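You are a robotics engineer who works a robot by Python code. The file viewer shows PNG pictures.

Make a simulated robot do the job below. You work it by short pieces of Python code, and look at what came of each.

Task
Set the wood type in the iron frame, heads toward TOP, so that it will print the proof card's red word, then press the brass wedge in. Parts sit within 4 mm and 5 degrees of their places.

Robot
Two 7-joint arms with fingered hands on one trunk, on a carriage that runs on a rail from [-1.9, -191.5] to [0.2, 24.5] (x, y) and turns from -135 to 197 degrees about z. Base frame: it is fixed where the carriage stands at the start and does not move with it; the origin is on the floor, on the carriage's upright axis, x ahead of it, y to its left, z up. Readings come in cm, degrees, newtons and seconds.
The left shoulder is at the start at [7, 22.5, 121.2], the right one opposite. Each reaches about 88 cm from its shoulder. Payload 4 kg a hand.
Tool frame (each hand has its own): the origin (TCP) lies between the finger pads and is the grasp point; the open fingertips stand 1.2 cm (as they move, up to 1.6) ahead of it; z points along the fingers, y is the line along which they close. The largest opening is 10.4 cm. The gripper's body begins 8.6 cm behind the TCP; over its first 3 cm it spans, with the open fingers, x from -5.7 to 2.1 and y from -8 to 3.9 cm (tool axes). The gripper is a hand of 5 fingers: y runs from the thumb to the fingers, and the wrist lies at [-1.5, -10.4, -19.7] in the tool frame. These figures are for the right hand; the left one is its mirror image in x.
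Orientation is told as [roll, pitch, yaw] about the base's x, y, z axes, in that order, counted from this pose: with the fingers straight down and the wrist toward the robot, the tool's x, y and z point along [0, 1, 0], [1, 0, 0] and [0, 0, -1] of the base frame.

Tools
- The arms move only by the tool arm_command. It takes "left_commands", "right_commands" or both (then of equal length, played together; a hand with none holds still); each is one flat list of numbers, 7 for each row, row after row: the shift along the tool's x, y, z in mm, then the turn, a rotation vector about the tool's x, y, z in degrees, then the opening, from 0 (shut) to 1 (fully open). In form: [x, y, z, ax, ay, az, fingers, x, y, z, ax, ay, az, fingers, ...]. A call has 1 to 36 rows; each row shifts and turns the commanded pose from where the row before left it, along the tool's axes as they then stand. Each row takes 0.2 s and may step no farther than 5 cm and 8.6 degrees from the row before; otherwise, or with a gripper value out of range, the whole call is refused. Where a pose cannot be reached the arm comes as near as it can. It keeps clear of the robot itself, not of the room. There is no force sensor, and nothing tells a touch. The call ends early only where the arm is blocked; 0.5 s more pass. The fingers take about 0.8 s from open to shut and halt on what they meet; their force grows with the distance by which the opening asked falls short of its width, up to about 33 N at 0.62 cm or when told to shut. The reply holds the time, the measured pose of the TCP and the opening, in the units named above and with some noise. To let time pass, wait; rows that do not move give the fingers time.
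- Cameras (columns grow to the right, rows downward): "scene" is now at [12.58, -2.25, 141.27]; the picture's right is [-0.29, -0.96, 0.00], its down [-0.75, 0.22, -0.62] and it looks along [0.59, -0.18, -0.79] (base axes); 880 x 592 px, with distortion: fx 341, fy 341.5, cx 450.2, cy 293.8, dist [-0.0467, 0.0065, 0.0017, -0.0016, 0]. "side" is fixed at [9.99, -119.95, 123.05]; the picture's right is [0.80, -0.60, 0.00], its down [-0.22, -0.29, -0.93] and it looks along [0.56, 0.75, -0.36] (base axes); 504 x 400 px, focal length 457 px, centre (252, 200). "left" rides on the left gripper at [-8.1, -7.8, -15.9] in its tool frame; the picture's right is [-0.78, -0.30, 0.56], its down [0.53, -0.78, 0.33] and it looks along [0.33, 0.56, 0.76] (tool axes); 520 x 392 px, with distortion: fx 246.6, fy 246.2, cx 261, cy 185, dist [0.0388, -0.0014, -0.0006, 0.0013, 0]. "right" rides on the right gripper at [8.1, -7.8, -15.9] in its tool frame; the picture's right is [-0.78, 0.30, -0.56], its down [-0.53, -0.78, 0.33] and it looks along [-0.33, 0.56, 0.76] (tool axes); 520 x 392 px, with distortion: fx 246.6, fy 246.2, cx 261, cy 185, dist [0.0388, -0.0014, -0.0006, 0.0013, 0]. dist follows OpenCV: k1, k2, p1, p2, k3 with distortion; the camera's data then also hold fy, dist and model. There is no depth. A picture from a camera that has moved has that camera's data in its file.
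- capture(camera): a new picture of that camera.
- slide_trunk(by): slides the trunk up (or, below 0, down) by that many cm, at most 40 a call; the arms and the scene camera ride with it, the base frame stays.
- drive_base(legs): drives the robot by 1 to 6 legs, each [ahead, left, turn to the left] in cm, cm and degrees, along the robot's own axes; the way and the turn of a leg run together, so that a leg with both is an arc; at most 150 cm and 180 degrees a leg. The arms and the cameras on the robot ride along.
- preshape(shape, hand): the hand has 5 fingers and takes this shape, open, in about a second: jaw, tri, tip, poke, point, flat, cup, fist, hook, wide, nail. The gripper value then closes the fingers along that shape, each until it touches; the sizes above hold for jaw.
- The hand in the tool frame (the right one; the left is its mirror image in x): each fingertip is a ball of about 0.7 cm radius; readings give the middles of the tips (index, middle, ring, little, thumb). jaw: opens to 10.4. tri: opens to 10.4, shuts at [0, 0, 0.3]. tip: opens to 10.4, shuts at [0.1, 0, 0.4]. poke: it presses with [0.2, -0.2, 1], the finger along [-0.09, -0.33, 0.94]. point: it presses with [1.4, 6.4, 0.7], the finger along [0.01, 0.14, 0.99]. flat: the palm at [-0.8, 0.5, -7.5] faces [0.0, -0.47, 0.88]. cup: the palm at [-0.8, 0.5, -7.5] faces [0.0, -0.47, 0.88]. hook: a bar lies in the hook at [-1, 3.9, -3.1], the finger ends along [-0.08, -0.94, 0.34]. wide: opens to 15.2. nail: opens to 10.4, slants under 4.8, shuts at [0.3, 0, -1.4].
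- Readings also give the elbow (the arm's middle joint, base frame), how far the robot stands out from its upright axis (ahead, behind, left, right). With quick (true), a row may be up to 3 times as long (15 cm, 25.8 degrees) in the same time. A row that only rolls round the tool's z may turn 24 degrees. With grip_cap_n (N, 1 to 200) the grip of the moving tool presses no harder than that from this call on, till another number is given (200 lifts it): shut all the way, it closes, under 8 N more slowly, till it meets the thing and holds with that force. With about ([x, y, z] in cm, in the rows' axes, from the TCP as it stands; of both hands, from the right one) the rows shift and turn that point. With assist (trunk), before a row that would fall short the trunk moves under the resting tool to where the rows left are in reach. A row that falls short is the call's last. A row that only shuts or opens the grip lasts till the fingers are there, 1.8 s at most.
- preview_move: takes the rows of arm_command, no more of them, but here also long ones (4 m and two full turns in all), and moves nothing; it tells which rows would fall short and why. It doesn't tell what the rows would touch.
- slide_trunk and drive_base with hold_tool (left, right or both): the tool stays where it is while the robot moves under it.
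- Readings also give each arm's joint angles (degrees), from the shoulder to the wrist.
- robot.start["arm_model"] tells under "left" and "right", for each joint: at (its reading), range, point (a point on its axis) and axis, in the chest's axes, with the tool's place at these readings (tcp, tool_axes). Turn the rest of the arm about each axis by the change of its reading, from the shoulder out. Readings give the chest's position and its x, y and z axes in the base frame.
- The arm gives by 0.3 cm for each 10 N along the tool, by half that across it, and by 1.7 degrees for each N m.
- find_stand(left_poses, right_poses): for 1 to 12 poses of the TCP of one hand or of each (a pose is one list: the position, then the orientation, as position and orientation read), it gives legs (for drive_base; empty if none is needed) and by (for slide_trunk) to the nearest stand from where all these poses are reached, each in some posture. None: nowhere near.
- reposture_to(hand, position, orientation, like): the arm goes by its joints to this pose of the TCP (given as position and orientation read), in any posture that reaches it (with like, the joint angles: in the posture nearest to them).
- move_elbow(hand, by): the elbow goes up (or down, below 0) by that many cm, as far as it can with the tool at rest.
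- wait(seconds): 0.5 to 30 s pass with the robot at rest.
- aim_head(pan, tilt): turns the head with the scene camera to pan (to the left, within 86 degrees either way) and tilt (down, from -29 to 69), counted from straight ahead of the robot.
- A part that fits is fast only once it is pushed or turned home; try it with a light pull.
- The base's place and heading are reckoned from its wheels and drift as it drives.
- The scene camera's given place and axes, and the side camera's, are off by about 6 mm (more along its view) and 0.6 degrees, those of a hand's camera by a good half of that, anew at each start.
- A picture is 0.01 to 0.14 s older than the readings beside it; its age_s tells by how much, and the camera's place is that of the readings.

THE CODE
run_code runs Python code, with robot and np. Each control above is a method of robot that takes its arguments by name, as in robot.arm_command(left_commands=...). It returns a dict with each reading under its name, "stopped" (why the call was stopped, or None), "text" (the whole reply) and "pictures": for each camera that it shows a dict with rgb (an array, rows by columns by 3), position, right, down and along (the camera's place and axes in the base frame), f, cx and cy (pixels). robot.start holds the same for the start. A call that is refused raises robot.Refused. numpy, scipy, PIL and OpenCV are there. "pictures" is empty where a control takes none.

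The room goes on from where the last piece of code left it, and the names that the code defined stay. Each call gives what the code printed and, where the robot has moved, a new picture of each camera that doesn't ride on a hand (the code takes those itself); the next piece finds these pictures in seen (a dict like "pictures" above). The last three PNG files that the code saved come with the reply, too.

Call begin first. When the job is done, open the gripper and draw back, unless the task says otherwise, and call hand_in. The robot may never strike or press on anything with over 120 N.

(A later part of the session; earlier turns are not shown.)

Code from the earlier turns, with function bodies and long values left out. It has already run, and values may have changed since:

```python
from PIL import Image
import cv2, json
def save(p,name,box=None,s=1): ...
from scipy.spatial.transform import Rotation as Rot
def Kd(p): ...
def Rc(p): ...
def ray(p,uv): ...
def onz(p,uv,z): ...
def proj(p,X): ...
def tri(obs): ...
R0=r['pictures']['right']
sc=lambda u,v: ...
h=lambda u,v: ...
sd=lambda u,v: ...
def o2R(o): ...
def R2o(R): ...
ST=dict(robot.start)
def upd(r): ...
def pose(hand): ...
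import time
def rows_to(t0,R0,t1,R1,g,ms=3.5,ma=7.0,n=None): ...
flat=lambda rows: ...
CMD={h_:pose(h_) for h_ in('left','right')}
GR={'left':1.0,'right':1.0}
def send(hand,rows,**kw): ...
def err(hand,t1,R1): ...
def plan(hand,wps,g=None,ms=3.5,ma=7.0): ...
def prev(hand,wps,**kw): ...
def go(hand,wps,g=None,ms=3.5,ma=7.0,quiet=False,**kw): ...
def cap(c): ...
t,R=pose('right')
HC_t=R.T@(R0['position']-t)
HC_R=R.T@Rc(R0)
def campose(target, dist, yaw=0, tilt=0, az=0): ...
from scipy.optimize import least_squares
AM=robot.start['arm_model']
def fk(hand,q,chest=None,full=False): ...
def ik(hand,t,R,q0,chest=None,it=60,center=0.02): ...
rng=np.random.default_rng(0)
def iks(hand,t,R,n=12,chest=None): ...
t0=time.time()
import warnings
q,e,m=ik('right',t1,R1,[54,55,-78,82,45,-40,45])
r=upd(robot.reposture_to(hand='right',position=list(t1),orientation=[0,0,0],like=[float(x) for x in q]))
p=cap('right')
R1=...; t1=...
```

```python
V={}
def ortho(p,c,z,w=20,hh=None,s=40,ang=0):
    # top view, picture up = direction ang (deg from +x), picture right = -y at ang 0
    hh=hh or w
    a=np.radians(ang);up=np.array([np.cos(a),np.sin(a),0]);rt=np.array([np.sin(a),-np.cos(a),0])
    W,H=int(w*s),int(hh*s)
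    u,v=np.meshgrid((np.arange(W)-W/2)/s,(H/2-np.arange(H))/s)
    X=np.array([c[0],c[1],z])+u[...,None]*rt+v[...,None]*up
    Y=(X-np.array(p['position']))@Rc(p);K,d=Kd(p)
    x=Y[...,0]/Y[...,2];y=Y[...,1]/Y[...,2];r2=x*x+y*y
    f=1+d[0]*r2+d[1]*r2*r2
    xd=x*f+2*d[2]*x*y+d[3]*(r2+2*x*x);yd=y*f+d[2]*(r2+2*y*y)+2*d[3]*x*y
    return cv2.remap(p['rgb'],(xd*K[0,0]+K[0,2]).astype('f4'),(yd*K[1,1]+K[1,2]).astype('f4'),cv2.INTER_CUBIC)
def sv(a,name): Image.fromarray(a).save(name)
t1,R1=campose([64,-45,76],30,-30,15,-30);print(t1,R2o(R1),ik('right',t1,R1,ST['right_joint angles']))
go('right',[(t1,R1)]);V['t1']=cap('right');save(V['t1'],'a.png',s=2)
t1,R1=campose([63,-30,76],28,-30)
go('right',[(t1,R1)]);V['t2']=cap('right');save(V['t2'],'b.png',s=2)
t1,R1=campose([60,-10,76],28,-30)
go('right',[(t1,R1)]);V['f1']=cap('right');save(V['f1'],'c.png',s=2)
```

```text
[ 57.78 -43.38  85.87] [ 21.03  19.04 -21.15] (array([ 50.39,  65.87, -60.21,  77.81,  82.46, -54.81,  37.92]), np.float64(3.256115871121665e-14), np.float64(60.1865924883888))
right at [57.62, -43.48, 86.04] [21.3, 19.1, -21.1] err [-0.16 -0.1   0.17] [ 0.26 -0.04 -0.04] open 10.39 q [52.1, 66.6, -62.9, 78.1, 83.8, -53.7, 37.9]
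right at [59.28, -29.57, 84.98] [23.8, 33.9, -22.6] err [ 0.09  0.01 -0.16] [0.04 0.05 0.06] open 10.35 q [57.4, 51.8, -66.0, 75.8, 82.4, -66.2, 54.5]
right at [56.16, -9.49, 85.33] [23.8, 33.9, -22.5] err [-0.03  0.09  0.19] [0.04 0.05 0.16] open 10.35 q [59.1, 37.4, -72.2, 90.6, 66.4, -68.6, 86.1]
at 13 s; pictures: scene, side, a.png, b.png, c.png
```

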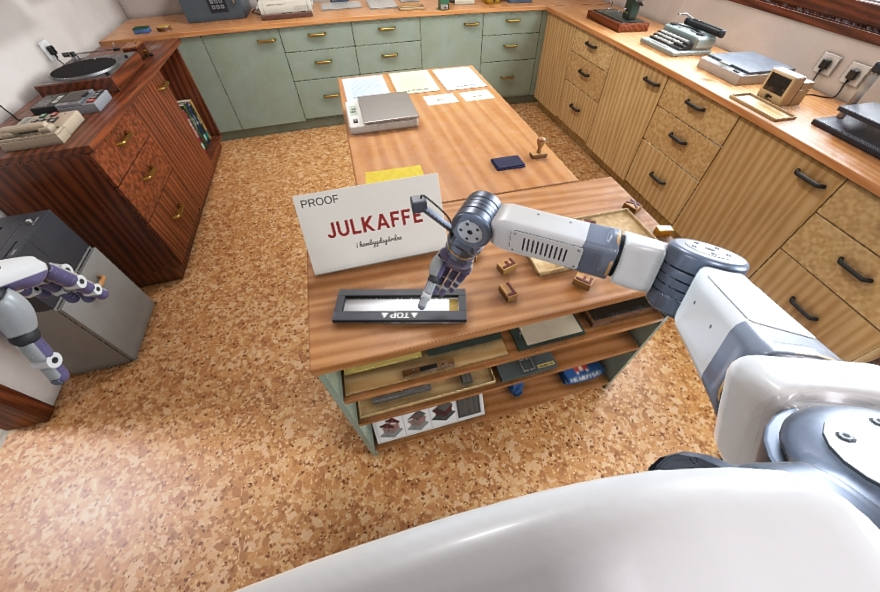

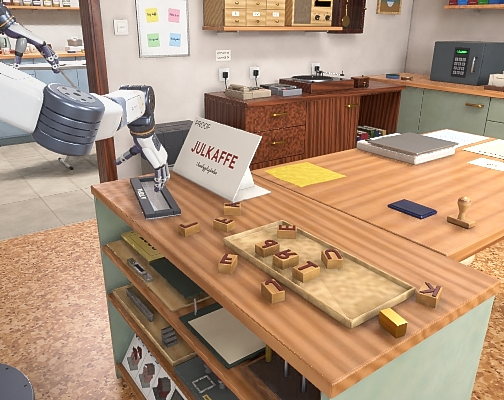

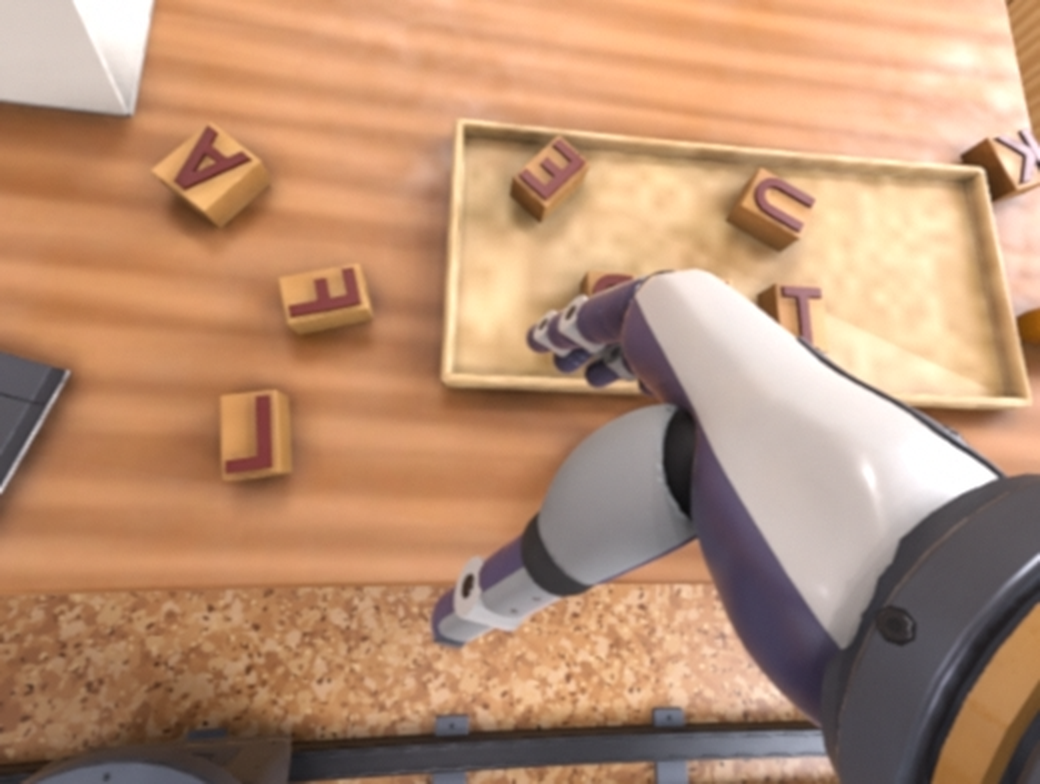

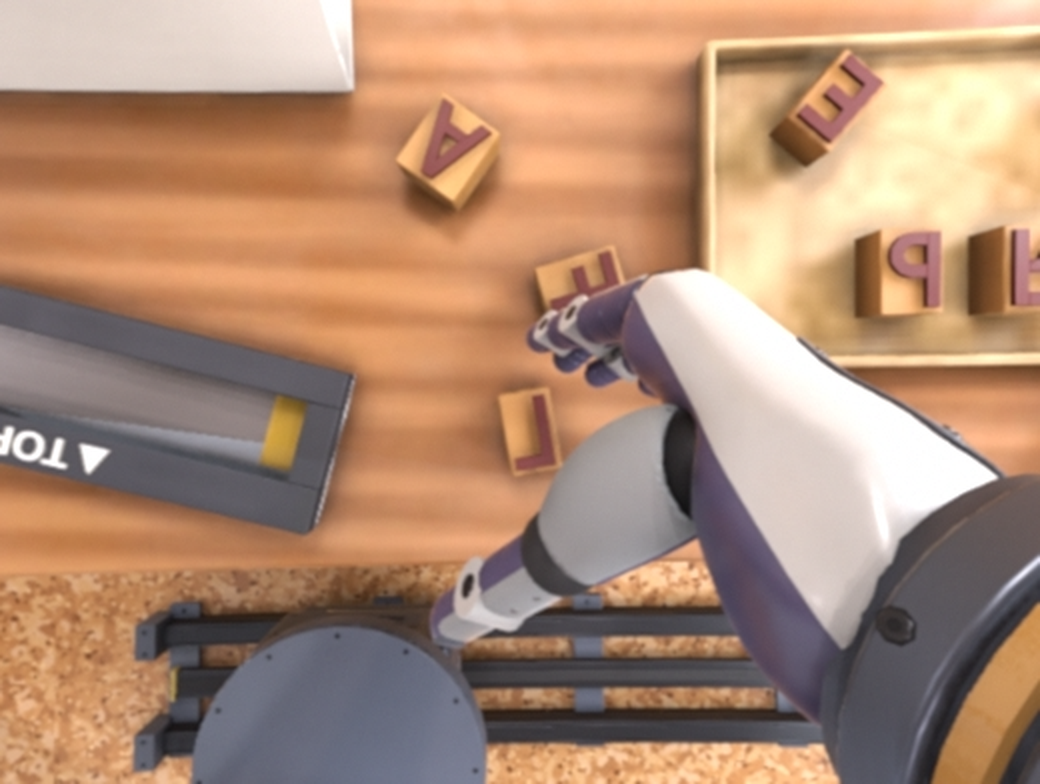

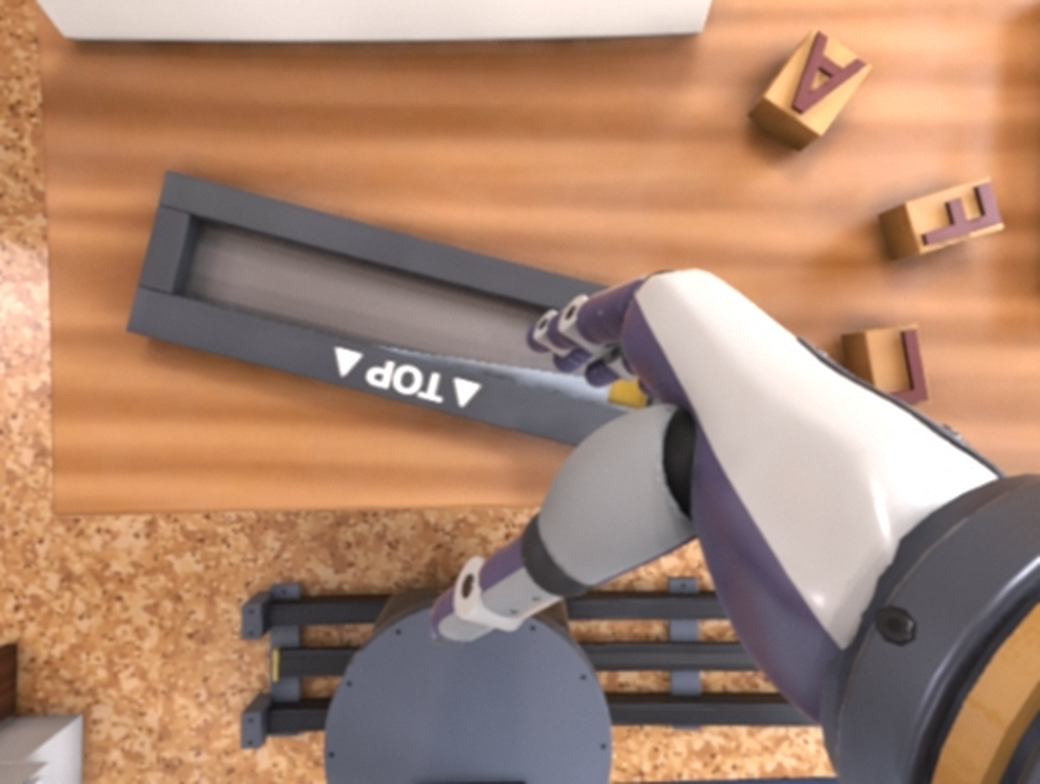

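```python
def safe_ik(hand,t1,R1):
    q,e,m=ik(hand,np.array(t1,float),R1,ST[hand+'_joint angles']); return e<0.1 and m>3,q,e,m
views={'f2':campose([57,-19,76],28,-30),'f3':campose([57,-14,76],26,0),'f4':(np.array([55,-12,84.]),o2R([0,0,-16])),'f5':(np.array([55,-22,84.]),o2R([0,0,25])),'f6':(np.array([58,-22,84.]),o2R([0,0,-60])),'f7':(np.array([58,-34,84.]),o2R([0,0,-16]))}
for k,(t1,R1) in views.items():
    ok=safe_ik('right',t1,R1);print(k,t1,ok)
    if ok[0]:
        go('right',[(t1,R1)]);V[k]=cap('right')
ims=[V[k]['rgb'] for k in views if k in V]
while len(ims)<6: ims.append(ims[0]*0)
sv(np.vstack([np.hstack(ims[:3]),np.hstack(ims[3:])]),'a.png')
sv(np.vstack([ortho(V[k],[61.5,-5],77.2,36,12,36,-16) for k in('f1','f2','f3')]),'b.png')
```

```text
f2 [ 53.19 -18.58  85.14] (np.True_, array([ 54.92,  51.24, -69.27,  97.04,  71.12, -65.81,  78.58]), np.float64(2.5864145986817697e-14), np.float64(46.96266817307058))
right at [53.01, -18.36, 85.09] [24.0, 33.8, -22.4] err [-0.18  0.22 -0.05] [ 0.16 -0.11  0.15] open 10.35 q [55.9, 51.7, -70.5, 97.7, 71.5, -65.3, 79.1]
f3 [ 53.49 -15.54  83.14] (np.True_, array([ 58.46,  41.16, -72.17,  83.21,  81.08, -69.19,  42.95]), np.float64(1.6280579355608324e-14), np.float64(45.81044399483177))
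right at [53.48, -15.51, 83.4] [23.8, 33.6, 7.5] err [-0.01  0.03  0.26] [ 0.05 -0.24  0.16] open 10.35 q [59.3, 41.4, -73.3, 83.4, 81.8, -68.7, 43.0]
f4 [ 55. -12.  84.] (np.True_, array([ 59.34,  34.26, -83.06, 105.32,  25.84, -84.93,  89.3 ]), np.float64(4.322062729257126e-14), np.float64(30.074863094775935))
right at [54.95, -12.07, 83.87] [0.3, -0.3, -15.9] err [-0.05 -0.07 -0.13] [ 0.21 -0.37  0.1 ] open 10.35 q [61.3, 34.6, -85.6, 105.7, 26.7, -84.0, 91.0]
f5 [ 55. -22.  84.] (np.True_, array([ 57.97,  57.12, -79.82, 105.19,  48.97, -45.43,  33.56]), np.float64(7.105427357601002e-15), np.float64(38.806218101285936))
right at [55.23, -21.97, 84.02] [0.1, -0.1, 25.2] err [0.23 0.03 0.02] [ 0.13 -0.05  0.2 ] open 10.35 q [67.2, 57.2, -91.6, 104.9, 49.0, -41.4, 38.6]
f6 [ 58. -22.  84.] (np.True_, array([ 64.92,  33.94, -85.26,  92.23,  36.5 , -99.88, 118.59]), np.float64(4.5496934130773415e-14), np.float64(15.124840989796894))
right at [58.06, -21.83, 84.07] [-0.2, -0.1, -60.0] err [0.06 0.17 0.07] [-0.19  0.12 -0.  ] open 10.35 q [60.5, 33.1, -78.6, 92.0, 32.2, -102.6, 114.8]
f7 [ 58. -34.  84.] (np.True_, array([ 55.09,  60.35, -74.8 , 100.38,  35.47, -60.12,  68.89]), np.float64(3.256115871121665e-14), np.float64(43.618760364685514))
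right at [57.97, -34.1, 83.94] [0.0, -0.3, -16.2] err [-0.03 -0.1  -0.06] [-0.08 -0.29 -0.2 ] open 10.35 q [60.0, 61.0, -81.8, 100.7, 35.5, -58.5, 72.3]
at 24 s; pictures: scene, side, a.png, b.png
```

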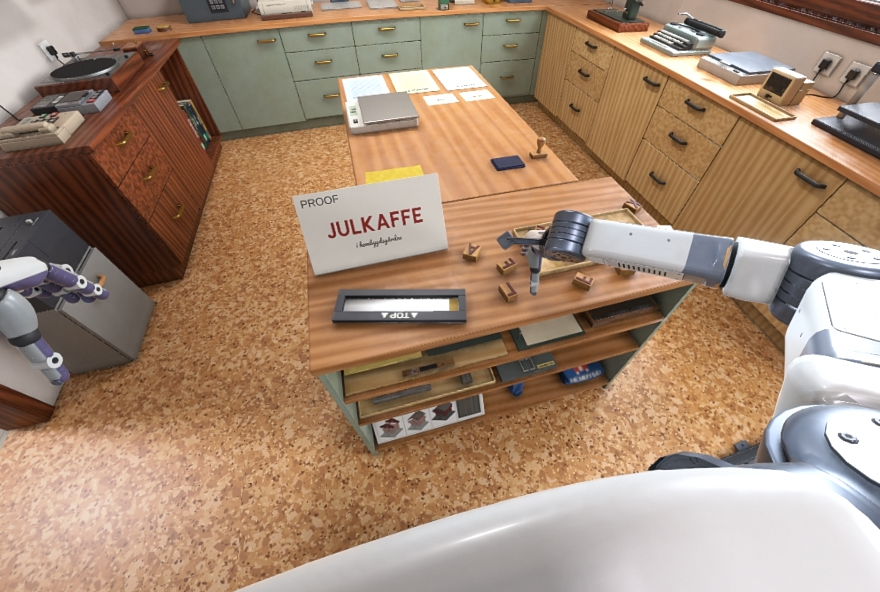

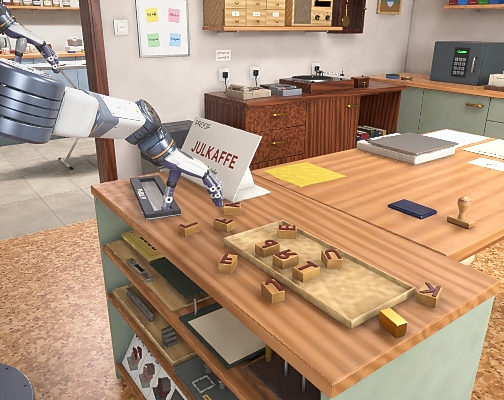

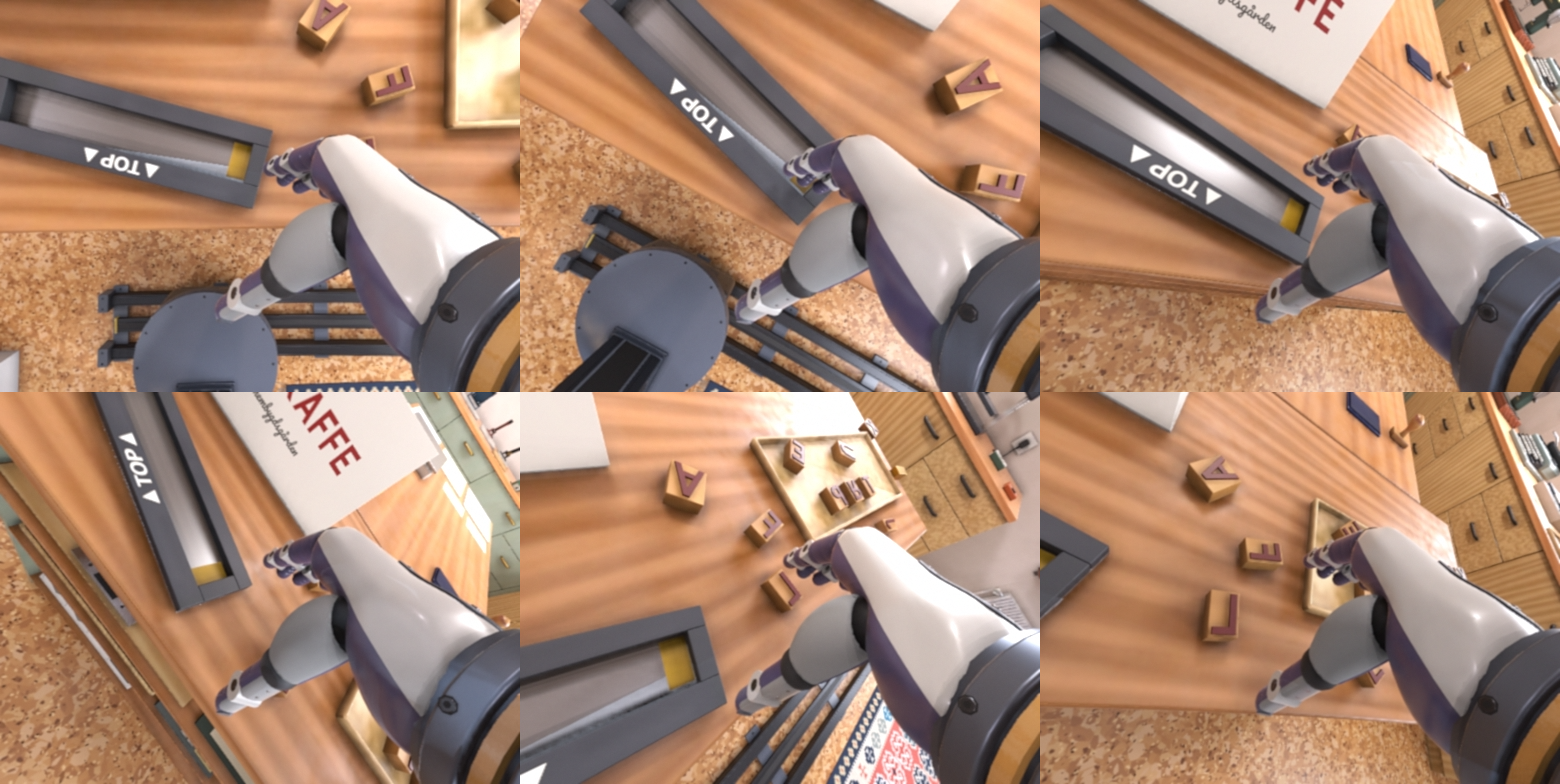

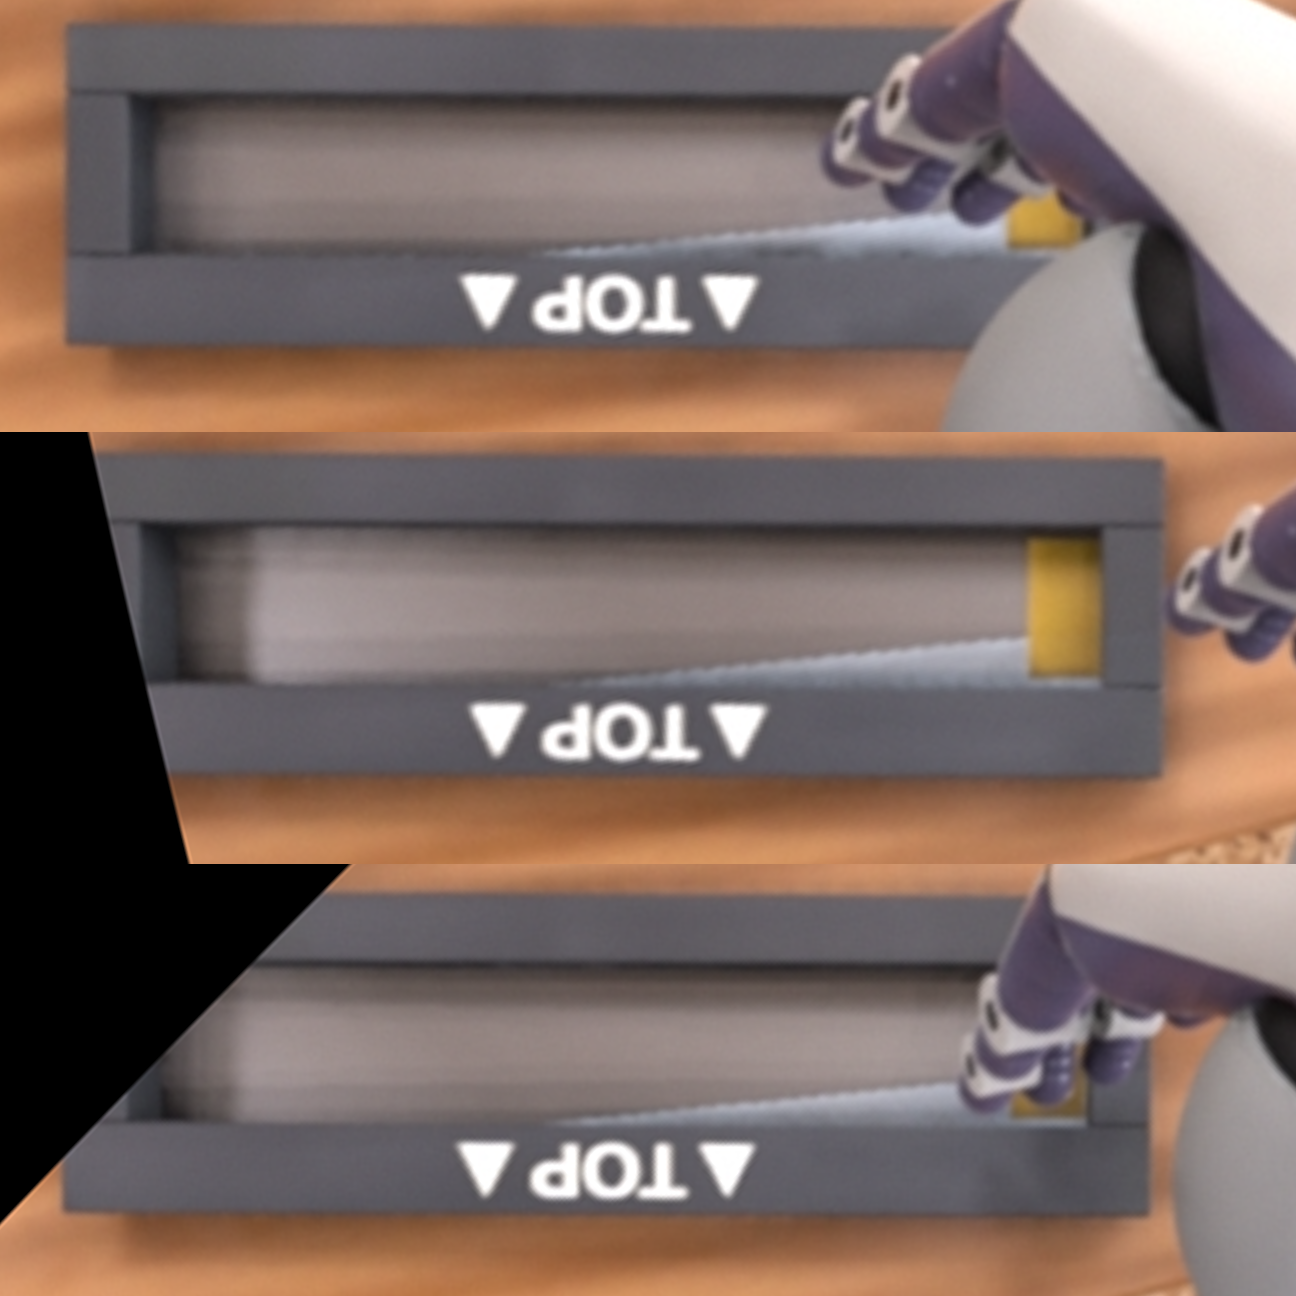

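```python
for k,p in V.items():
    t,R=p['tcp']; print(k,R.T@(p['position']-t),np.degrees(Rot.from_matrix((R.T@Rc(p))@HC_R.T).as_rotvec()))
V['r0']=R0
# feature template tracking in ortho space
def feat(p,X,ang,s=40,w=2.4):
    return ortho(p,X[:2],X[2],w,w,s,ang)
FC=np.array([61.5,-5.]);a=np.radians(-16);FU=np.array([np.cos(a),np.sin(a)]);FR=np.array([np.sin(a),-np.cos(a)])
def fpx(u,v,z=77.2): return np.r_[FC+(u-648)/36*FR+(216-v)/36*FU,z]
pts={'triL':fpx(488,295),'triR':fpx(731,297),'O':fpx(614,305),'cFL':fpx(68,25),'cNL':fpx(67,344),'cFR':fpx(1152,28),'cNR':fpx(1150,346),'iFL':fpx(131,94),'iFR':fpx(1090,96),'A':np.array([73.5,-26.4,78.2]),'F':np.array([65.9,-33.5,78.2]),'L':np.array([58.1,-30.3,78.2])}
ks=list(V.keys());print(ks)
sv(np.vstack([np.hstack([ortho(V[k],X[:2],X[2],5,5,22,-16) for n,X in pts.items()]) for k in ks]),'a.png')
```

```text
t1 [  8.11  -7.65 -15.77] [ 0.   -0.04 -0.19]
t2 [  8.12  -7.75 -15.63] [ 0.15 -0.12 -0.06]
f1 [  8.14  -7.75 -15.74] [ 0.   -0.02 -0.02]
f2 [  8.12  -7.69 -15.98] [ 0.11 -0.07  0.01]
f3 [  8.09  -7.46 -15.73] [ 0.33  0.04 -0.02]
f4 [  8.21  -7.46 -15.81] [ 0.17 -0.05 -0.09]
f5 [  8.23  -7.76 -15.74] [ 0.17 -0.01  0.06]
f6 [  8.29  -7.71 -15.76] [-0.01  0.06 -0.01]
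f7 [  8.22  -7.88 -15.78] [ 0.07 -0.07 -0.  ]
['t1', 't2', 'f1', 'f2', 'f3', 'f4', 'f5', 'f6', 'f7', 'r0']
at 24 s; pictures: a.png
```

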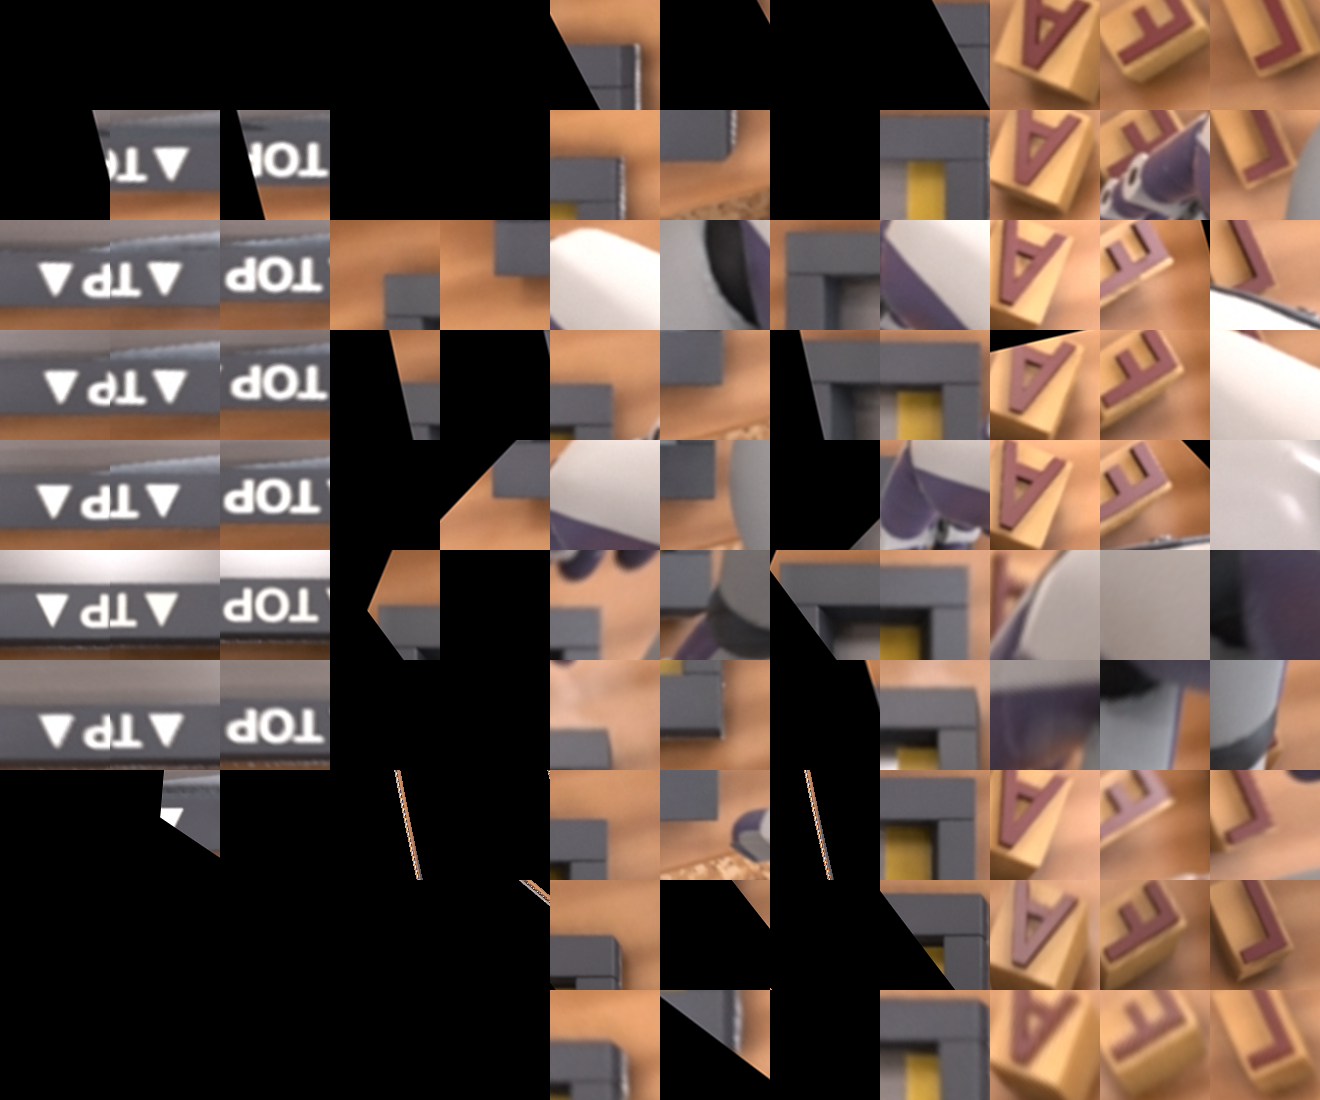

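```python
def ortho_xy(c,z,uv,w,hh,s,ang):
    a=np.radians(ang);up=np.array([np.cos(a),np.sin(a),0]);rt=np.array([np.sin(a),-np.cos(a),0])
    W,H=int(w*s),int(hh*s)
    return np.array([c[0],c[1],z])+(uv[0]-W/2)/s*rt+(H/2-uv[1])/s*up
def chan(im,mode):
    im=im.astype('f4')
    if mode=='g': return im.mean(2)
    if mode=='ink': return (im[...,1]-im[...,2])/(im.sum(2)+20)
    if mode=='sat': return (im[...,0]-im[...,2])/(im.sum(2)+20)
def match(pref,p,X,mode,tw=2.0,sw=4.0,s=40):
    T=chan(ortho(pref,X[:2],X[2],tw,tw,s),mode);I=chan(ortho(p,X[:2],X[2],sw,sw,s),mode)
    m=cv2.matchTemplate(I,T,cv2.TM_CCOEFF_NORMED);_,sc_,_,loc=cv2.minMaxLoc(m)
    Y=ortho_xy(X,X[2],(loc[0]+T.shape[1]/2,loc[1]+T.shape[0]/2),sw,sw,s,0)
    return proj(p,Y)[0],sc_
F={'triL':('f1','g',2.0,['f1','f2','f3','f4','f5']),'triR':('f1','g',2.0,['t2','f1','f2','f3','f4','f5']),'O':('f1','g',2.0,['t2','f1','f2','f3','f4','f5']),
 'cFL':('f1','sat',1.5,['f1','f4']),'cFR':('f2','sat',1.5,['f2','f4','f5','f6']),'cNR':('f2','sat',1.5,['f2','f3','f6']),
 'A':('t2','ink',3.0,['t1','t2','f1','f2','f3','f6','f7','r0']),'F':('t1','ink',3.0,['t1','f1','f2','f3','f6','f7','r0']),'L':('t2','ink',3.0,['t1','t2','f6','f7','r0'])}
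pts['A']=np.array([73.9,-26.1,78.0]);pts['F']=np.array([66.3,-33.1,78]);pts['L']=np.array([58.4,-30.0,78])
def corr(p,x):
    q=dict(p);R=Rc(p);q['position']=np.array(p['position'])+R@x[:3];R2=R@Rot.from_rotvec(np.radians(x[3:6])).as_matrix()
    q['right'],q['down'],q['along']=R2.T;return q
xc=np.zeros(6)
for it in range(3):
    OB=[]
    for n,(ref,mode,tw,vs) in F.items():
        for k in vs:
            uv,s_=match(corr(V[ref],xc),corr(V[k],xc),pts[n],mode,tw,tw+1.8)
            if s_>0.7: OB.append((n,k,uv))
            elif it==2: print('low',n,k,s_)
    names=list(F)
    def res(x):
        C={k:corr(V[k],x) for k in V};X=dict(zip(names,x[6:].reshape(-1,3)))
        return np.r_[np.concatenate([proj(C[k],X[n])[0]-uv for n,k,uv in OB])/0.4,x[:3]/0.3,x[3:6]/0.35]
    s_=least_squares(res,np.r_[xc,np.concatenate([pts[n] for n in names])],loss='soft_l1')
    xc=s_.x[:6];pts.update(dict(zip(names,s_.x[6:].reshape(-1,3))))
    print(xc,np.sqrt(np.mean((s_.fun[:-6]*0.4)**2)))
print(np.sqrt(np.diag(np.linalg.inv(s_.jac.T@s_.jac)))[:12])
for n in names: print(n,pts[n])
for (n,k,uv),e in zip(OB,s_.fun[:-6].reshape(-1,2)*.4): 
    if np.linalg.norm(e)>0.6: print(n,k,e)
```

```text
[ 0.26  0.11 -0.1  -0.41 -0.16 -0.48] 0.7052810550869117
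[ 0.21  0.07 -0.14 -0.52 -0.08 -0.5 ] 0.6406077139901312
[ 0.2   0.1  -0.14 -0.47 -0.09 -0.49] 0.6296826905403867
[0.06 0.09 0.04 0.16 0.09 0.08 0.05 0.07 0.11 0.04 0.06 0.06]
triL [60.28 -0.17 76.86]
triR [58.32 -6.74 76.93]
O [58.99 -3.5  76.94]
cFL [70.6   8.77 77.05]
cFR [ 62.63 -19.85  76.44]
cNR [ 53.74 -17.41  76.21]
A [ 74.22 -26.15  77.07]
F [ 66.03 -32.94  77.11]
L [ 58.19 -30.36  77.13]
triL f3 [0.43 0.78]
triL f4 [-0.45  1.76]
triL f5 [ 1.18 -0.87]
triR t2 [ 0.16 -0.92]
triR f2 [-0.79  0.05]
triR f3 [0.04 1.1 ]
triR f4 [-0.14  1.55]
triR f5 [ 1.24 -0.82]
O t2 [ 0.13 -0.93]
O f2 [-0.79  0.04]
O f3 [0.08 1.11]
O f4 [-0.15  1.56]
O f5 [ 1.28 -1.16]
cFR f4 [-0.97  0.99]
cNR f3 [-0.32  0.77]
cNR f6 [-0.06 -0.76]
A t1 [-0.09  0.91]
A t2 [ 0.43 -0.81]
A f1 [-0.35 -0.55]
A f2 [-0.31 -0.52]
A f3 [0.26 0.83]
A f6 [0.36 0.99]
A r0 [-0.49  0.37]
F f1 [-0.36 -0.74]
F f3 [0.05 0.71]
F f7 [-0.   -0.74]
L t2 [ 0.42 -0.9 ]
L f7 [-0.17 -0.65]
L r0 [-0.52  0.83]
at 24 s; pictures: none, as the robot has not moved
```

```python
cm=dict(views);cm['t1']=campose([64,-45,76],30,-30,15,-30);cm['t2']=campose([63,-30,76],28,-30);cm['f1']=campose([60,-10,76],28,-30)
for k,(t,R) in cm.items():
    p=V[k];print(k,R.T@(p['position']-t),np.degrees(Rot.from_matrix((R.T@Rc(p))@HC_R.T).as_rotvec()),p['age_s'])
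def setpose(p,t,R):
    q=dict(p);q['position']=t+R@HC_t;q['right'],q['down'],q['along']=(R@HC_R).T;return q
OB2=[o for o in OB if o[1]!='r0']
for name,VV in(('cam',V),('cmd',{k:setpose(V[k],*cm[k]) for k in cm}),('tcp',{k:setpose(V[k],*V[k]['tcp']) for k in cm})):
    def res(x):
        C={k:corr(VV[k],x) for k in cm};X=dict(zip(names,x[6:].reshape(-1,3)))
        return np.r_[np.concatenate([proj(C[k],X[n])[0]-uv for n,k,uv in OB2])/0.4,x[:3]/0.3,x[3:6]/0.35]
    s_=least_squares(res,np.r_[xc,np.concatenate([pts[n] for n in names])],loss='soft_l1')
    print(name,s_.x[:6],np.sqrt(np.mean((s_.fun[:-6]*0.4)**2)),s_.x[6:].reshape(-1,3)[:,2])
kk=list(cm)
def res(x):
    d=x[6+3*len(names):].reshape(-1,6)
    C={k:corr(corr(V[k],x),d[i]) for i,k in enumerate(kk)};X=dict(zip(names,x[6:6+3*len(names)].reshape(-1,3)))
    return np.r_[np.concatenate([proj(C[k],X[n])[0]-uv for n,k,uv in OB2])/0.25,x[:3]/0.3,x[3:6]/0.35,(d/[.1,.1,.1,.15,.15,.15]).ravel()]
s_=least_squares(res,np.r_[xc,np.concatenate([pts[n] for n in names]),np.zeros(6*len(kk))],loss='soft_l1')
print(s_.x[:6],np.sqrt(np.mean((s_.fun[:2*len(OB2)]*0.25)**2)));print(s_.x[6:33].reshape(-1,3));print(s_.x[33:].reshape(-1,6))
```

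```text
f2 [  8.11  -7.88 -15.78] [ 0.16  0.01 -0.21] 0.023
f3 [  8.19  -7.69 -15.88] [ 0.16 -0.03 -0.25] 0.019
f4 [  8.03  -7.59 -15.68] [-0.13  0.25 -0.19] 0.046
f5 [  8.11  -7.59 -15.76] [ 0.07  0.09 -0.14] 0.024
f6 [  8.49  -7.86 -15.79] [-0.11 -0.14 -0.01] 0.031
f7 [  8.14  -7.93 -15.68] [-0.23 -0.07  0.2 ] 0.042
t1 [  7.94  -7.79 -15.98] [ 0.07  0.22 -0.22] 0.036
t2 [  8.12  -7.58 -15.54] [ 0.23 -0.14 -0.09] 0.032
f1 [  8.26  -7.89 -15.83] [ 0.11 -0.09 -0.12] 0.043
cam [ 0.19  0.36 -0.08 -0.04  0.01 -0.33] 0.597850683951138 [76.88 76.86 76.86 77.03 76.49 76.16 77.1  77.08 77.04]
cmd [-0.12  0.75 -0.11  0.11  0.39 -0.55] 0.6610142336060548 [76.44 76.7  76.66 76.41 76.58 76.84 77.11 77.14 77.17]
tcp [-0.03  0.43 -0.3  -0.13  0.09 -0.42] 0.579725830089399 [76.83 76.81 76.8  76.58 76.75 76.83 77.23 77.29 77.28]
[ 0.02  0.22 -0.11 -0.15  0.24 -0.23] 0.06604010304847129
[[ 60.43  -0.07  76.7 ]
 [ 58.46  -6.66  76.7 ]
 [ 59.15  -3.39  76.68]
 [ 70.94   9.03  76.63]
 [ 62.65 -19.83  76.54]
 [ 53.84 -17.36  76.43]
 [ 74.24 -26.18  77.18]
 [ 65.99 -32.91  77.23]
 [ 58.22 -30.32  77.17]]
[[-0.05 -0.02 -0.05  0.03 -0.03 -0.01]
 [ 0.03  0.02  0.03 -0.    0.05  0.  ]
 [-0.02  0.11 -0.09 -0.02 -0.09  0.  ]
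 [ 0.1   0.   -0.02  0.    0.08 -0.01]
 [ 0.02  0.02  0.08 -0.05  0.06 -0.01]
 [-0.   -0.04  0.    0.    0.04  0.03]
 [-0.06  0.07  0.01 -0.08 -0.06 -0.05]
 [ 0.05 -0.06 -0.03  0.04 -0.01  0.06]
 [-0.04 -0.07  0.05  0.05  0.   -0.05]]
at 24 s; pictures: none, as the robot has not moved
```

```python
xc=s_.x[:6].copy();pts.update(dict(zip(names,s_.x[6:33].reshape(-1,3))))
C={k:corr(corr(V[k],xc),s_.x[33:].reshape(-1,6)[i]) for i,k in enumerate(kk)}
def sweep(ka,kb,c,w,zs,mode='g',hh=None):
    out=[]
    for z in zs:
        a=chan(ortho(C[ka],c,z,w,hh,20),mode);b=chan(ortho(C[kb],c,z,w,hh,20),mode)
        a=a-cv2.GaussianBlur(a,(0,0),12);b=b-cv2.GaussianBlur(b,(0,0),12)
        out.append(np.corrcoef(a.ravel(),b.ravel())[0,1])
    i=int(np.argmax(out));return round(zs[i],2),round(out[i],2)
zs=np.arange(73.5,77,0.05)
for ka,kb in(('t2','f6'),('t2','f7'),('f1','f6'),('f2','f6'),('f2','f7'),('f1','f7')): print(ka,kb,sweep(ka,kb,[68,-25],5,zs),sweep(ka,kb,[70,-19],6,zs))
def grid(im,c,w,hh,s,ang,step=1):
    im=im.copy();H,W=im.shape[:2]
    for i in range(-int(w/2),int(w/2)+1,step): cv2.line(im,(int(W/2+i*s),0),(int(W/2+i*s),8),(0,255,0),1)
    for i in range(-int(hh/2),int(hh/2)+1,step): cv2.line(im,(0,int(H/2+i*s)),(8,int(H/2+i*s)),(0,255,0),1)
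    return im
sv(np.vstack([np.hstack([ortho(C[k],[58.5,-17],76.6,8,8,50,-16) for k in('f2','t2','f6')]),np.hstack([ortho(C[k],[58.5,-17],75.3,8,8,50,-16) for k in('f2','t2','f6')])]),'a.png')
sv(np.vstack([np.hstack([ortho(C[k],pts[n][:2],77.0,7,7,50,0) for k in('t1','t2','f6','f7')]) for n in 'AFL']),'b.png')
```

```text
t2 f6 (np.float64(74.75), np.float64(0.94)) (np.float64(74.9), np.float64(0.97))
t2 f7 (np.float64(74.95), np.float64(0.93)) (np.float64(74.95), np.float64(0.94))
f1 f6 (np.float64(75.2), np.float64(0.97)) (np.float64(75.15), np.float64(0.97))
f2 f6 (np.float64(74.65), np.float64(0.93)) (np.float64(75.05), np.float64(0.95))
f2 f7 (np.float64(74.95), np.float64(0.95)) (np.float64(74.95), np.float64(0.97))
f1 f7 (np.float64(74.85), np.float64(0.89)) (np.float64(74.9), np.float64(0.94))
at 24 s; pictures: a.png, b.png
```

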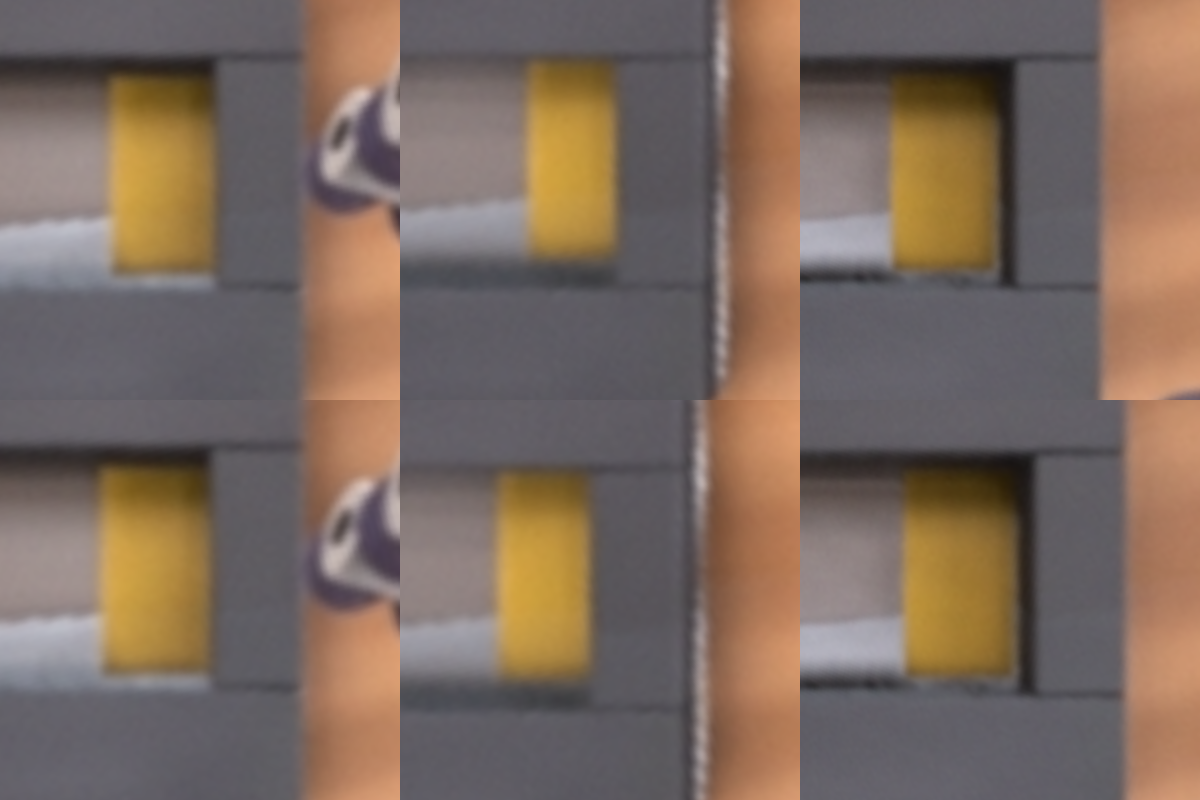

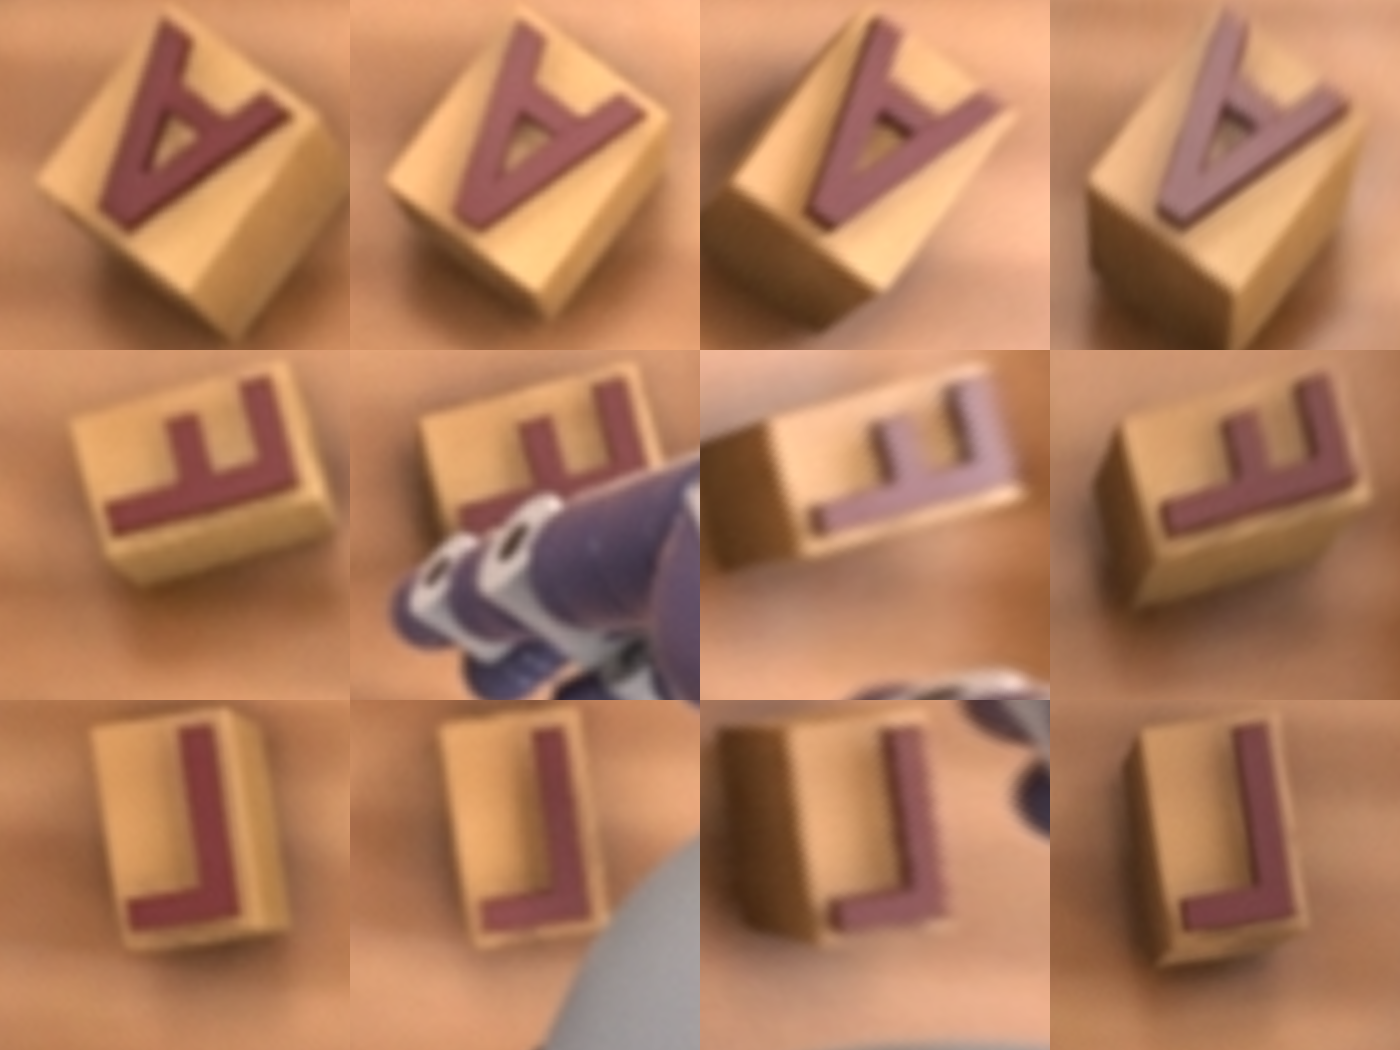

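```python
go('right',[([58,-36,92],[0,0,-16])])
def grip(hand,g,**kw):
    r=send(hand,[[0,0,0,0,0,0,g]],**kw);GR[hand]=g;return r
ims=[];TIPS={}
for sh in('tip','tri'):
    r=upd(robot.preshape(shape=sh,hand='right'))
    for g in(1,0.7,0.6,0.5,0.42,0.3,0.2,0):
        grip('right',g);print(sh,g,ST['right_opening'],ST['right_fingertips']);TIPS[sh,g]=ST['right_fingertips']
        if g in(0.6,0.42): ims.append(cap('right')['rgb'])
        if g==0.42: ims.append(cv2.resize(cap('side')['rgb'][70:200,100:272],(520,392),interpolation=cv2.INTER_CUBIC))
    grip('right',1)
sv(np.vstack([np.hstack(ims[:3]),np.hstack(ims[3:])]),'a.png')
```

```text
right at [57.99, -36.02, 92.12] [-0.1, 0.1, -16.2] err [-0.01 -0.02  0.12] [-0.07  0.12 -0.2 ] open 10.35 q [69.1, 66.1, -80.0, 104.9, 46.5, -64.1, 64.5]
tip 1 10.4 [[0.09, 5.8, 0.12], [-0.93, -0.4, -4.74], [-2.45, -0.67, -5.46], [-3.62, -0.91, -6.06], [0.07, -5.97, 0.2]]
tip 0.7 7.31 [[0.02, 4.3, 0.34], [-0.93, -0.4, -4.74], [-2.45, -0.67, -5.46], [-3.6, -0.81, -6.25], [-0.02, -4.41, 0.31]]
tip 0.6 5.93 [[-0.05, 3.61, 0.42], [-0.93, -0.4, -4.74], [-2.45, -0.67, -5.46], [-3.6, -0.81, -6.25], [0.01, -3.8, 0.27]]
tip 0.5 4.76 [[-0.01, 3.32, 0.37], [-0.92, -0.44, -4.8], [-2.55, -0.72, -5.59], [-3.69, -0.74, -6.25], [0.03, -3.26, 0.3]]
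tip 0.42 3.68 [[0.06, 2.15, 0.36], [-0.92, -0.44, -4.8], [-2.55, -0.72, -5.59], [-3.66, -0.74, -6.15], [0.12, -2.27, 0.18]]
tip 0.3 2.91 [[-0.05, 2.23, 0.37], [-0.9, -0.41, -4.75], [-2.55, -0.66, -5.51], [-3.66, -0.74, -6.15], [0.06, -2.45, 0.3]]
tip 0.2 2.02 [[-0.1, 1.49, 0.26], [-0.9, -0.41, -4.75], [-2.56, -0.69, -5.67], [-3.66, -0.74, -6.15], [0.02, -1.77, 0.29]]
tip 0 0.05 [[0.29, 0.54, 0.38], [-0.92, -0.43, -4.81], [-2.56, -0.69, -5.67], [-3.66, -0.74, -6.15], [0.01, -0.43, 0.3]]
tri 1 9.54 [[0.94, 5.9, 0.25], [-0.84, 5.94, 0.38], [-2.56, -0.69, -5.67], [-3.66, -0.74, -6.15], [0.0, -6.01, 0.08]]
tri 0.7 7.1 [[0.89, 4.37, 0.4], [-0.81, 4.33, 0.42], [-2.48, -0.69, -5.55], [-3.66, -0.74, -6.15], [0.05, -4.42, 0.28]]
tri 0.6 6.11 [[0.95, 3.84, 0.4], [-0.92, 3.77, 0.43], [-2.48, -0.69, -5.55], [-3.66, -0.74, -6.15], [-0.01, -3.78, 0.35]]
tri 0.5 5.18 [[0.92, 3.32, 0.34], [-0.97, 3.32, 0.44], [-2.48, -0.69, -5.55], [-3.66, -0.74, -6.15], [-0.01, -3.36, 0.31]]
tri 0.42 4.18 [[0.87, 2.89, 0.42], [-0.86, 2.97, 0.4], [-2.48, -0.69, -5.55], [-3.66, -0.74, -6.15], [0.05, -2.93, 0.33]]
tri 0.3 3.03 [[0.81, 2.21, 0.45], [-0.93, 2.22, 0.38], [-2.54, -0.76, -5.65], [-3.67, -0.86, -6.27], [0.07, -2.22, 0.3]]
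tri 0.2 1.96 [[0.91, 1.7, 0.38], [-0.89, 1.75, 0.39], [-2.54, -0.76, -5.65], [-3.67, -0.86, -6.27], [0.05, -1.74, 0.34]]
tri 0 0.0 [[0.78, 0.34, 0.4], [-0.84, 0.25, 0.3], [-2.56, -0.71, -5.63], [-3.64, -0.78, -6.34], [0.01, -0.29, 0.25]]
at 54 s; pictures: scene, side, a.png
```

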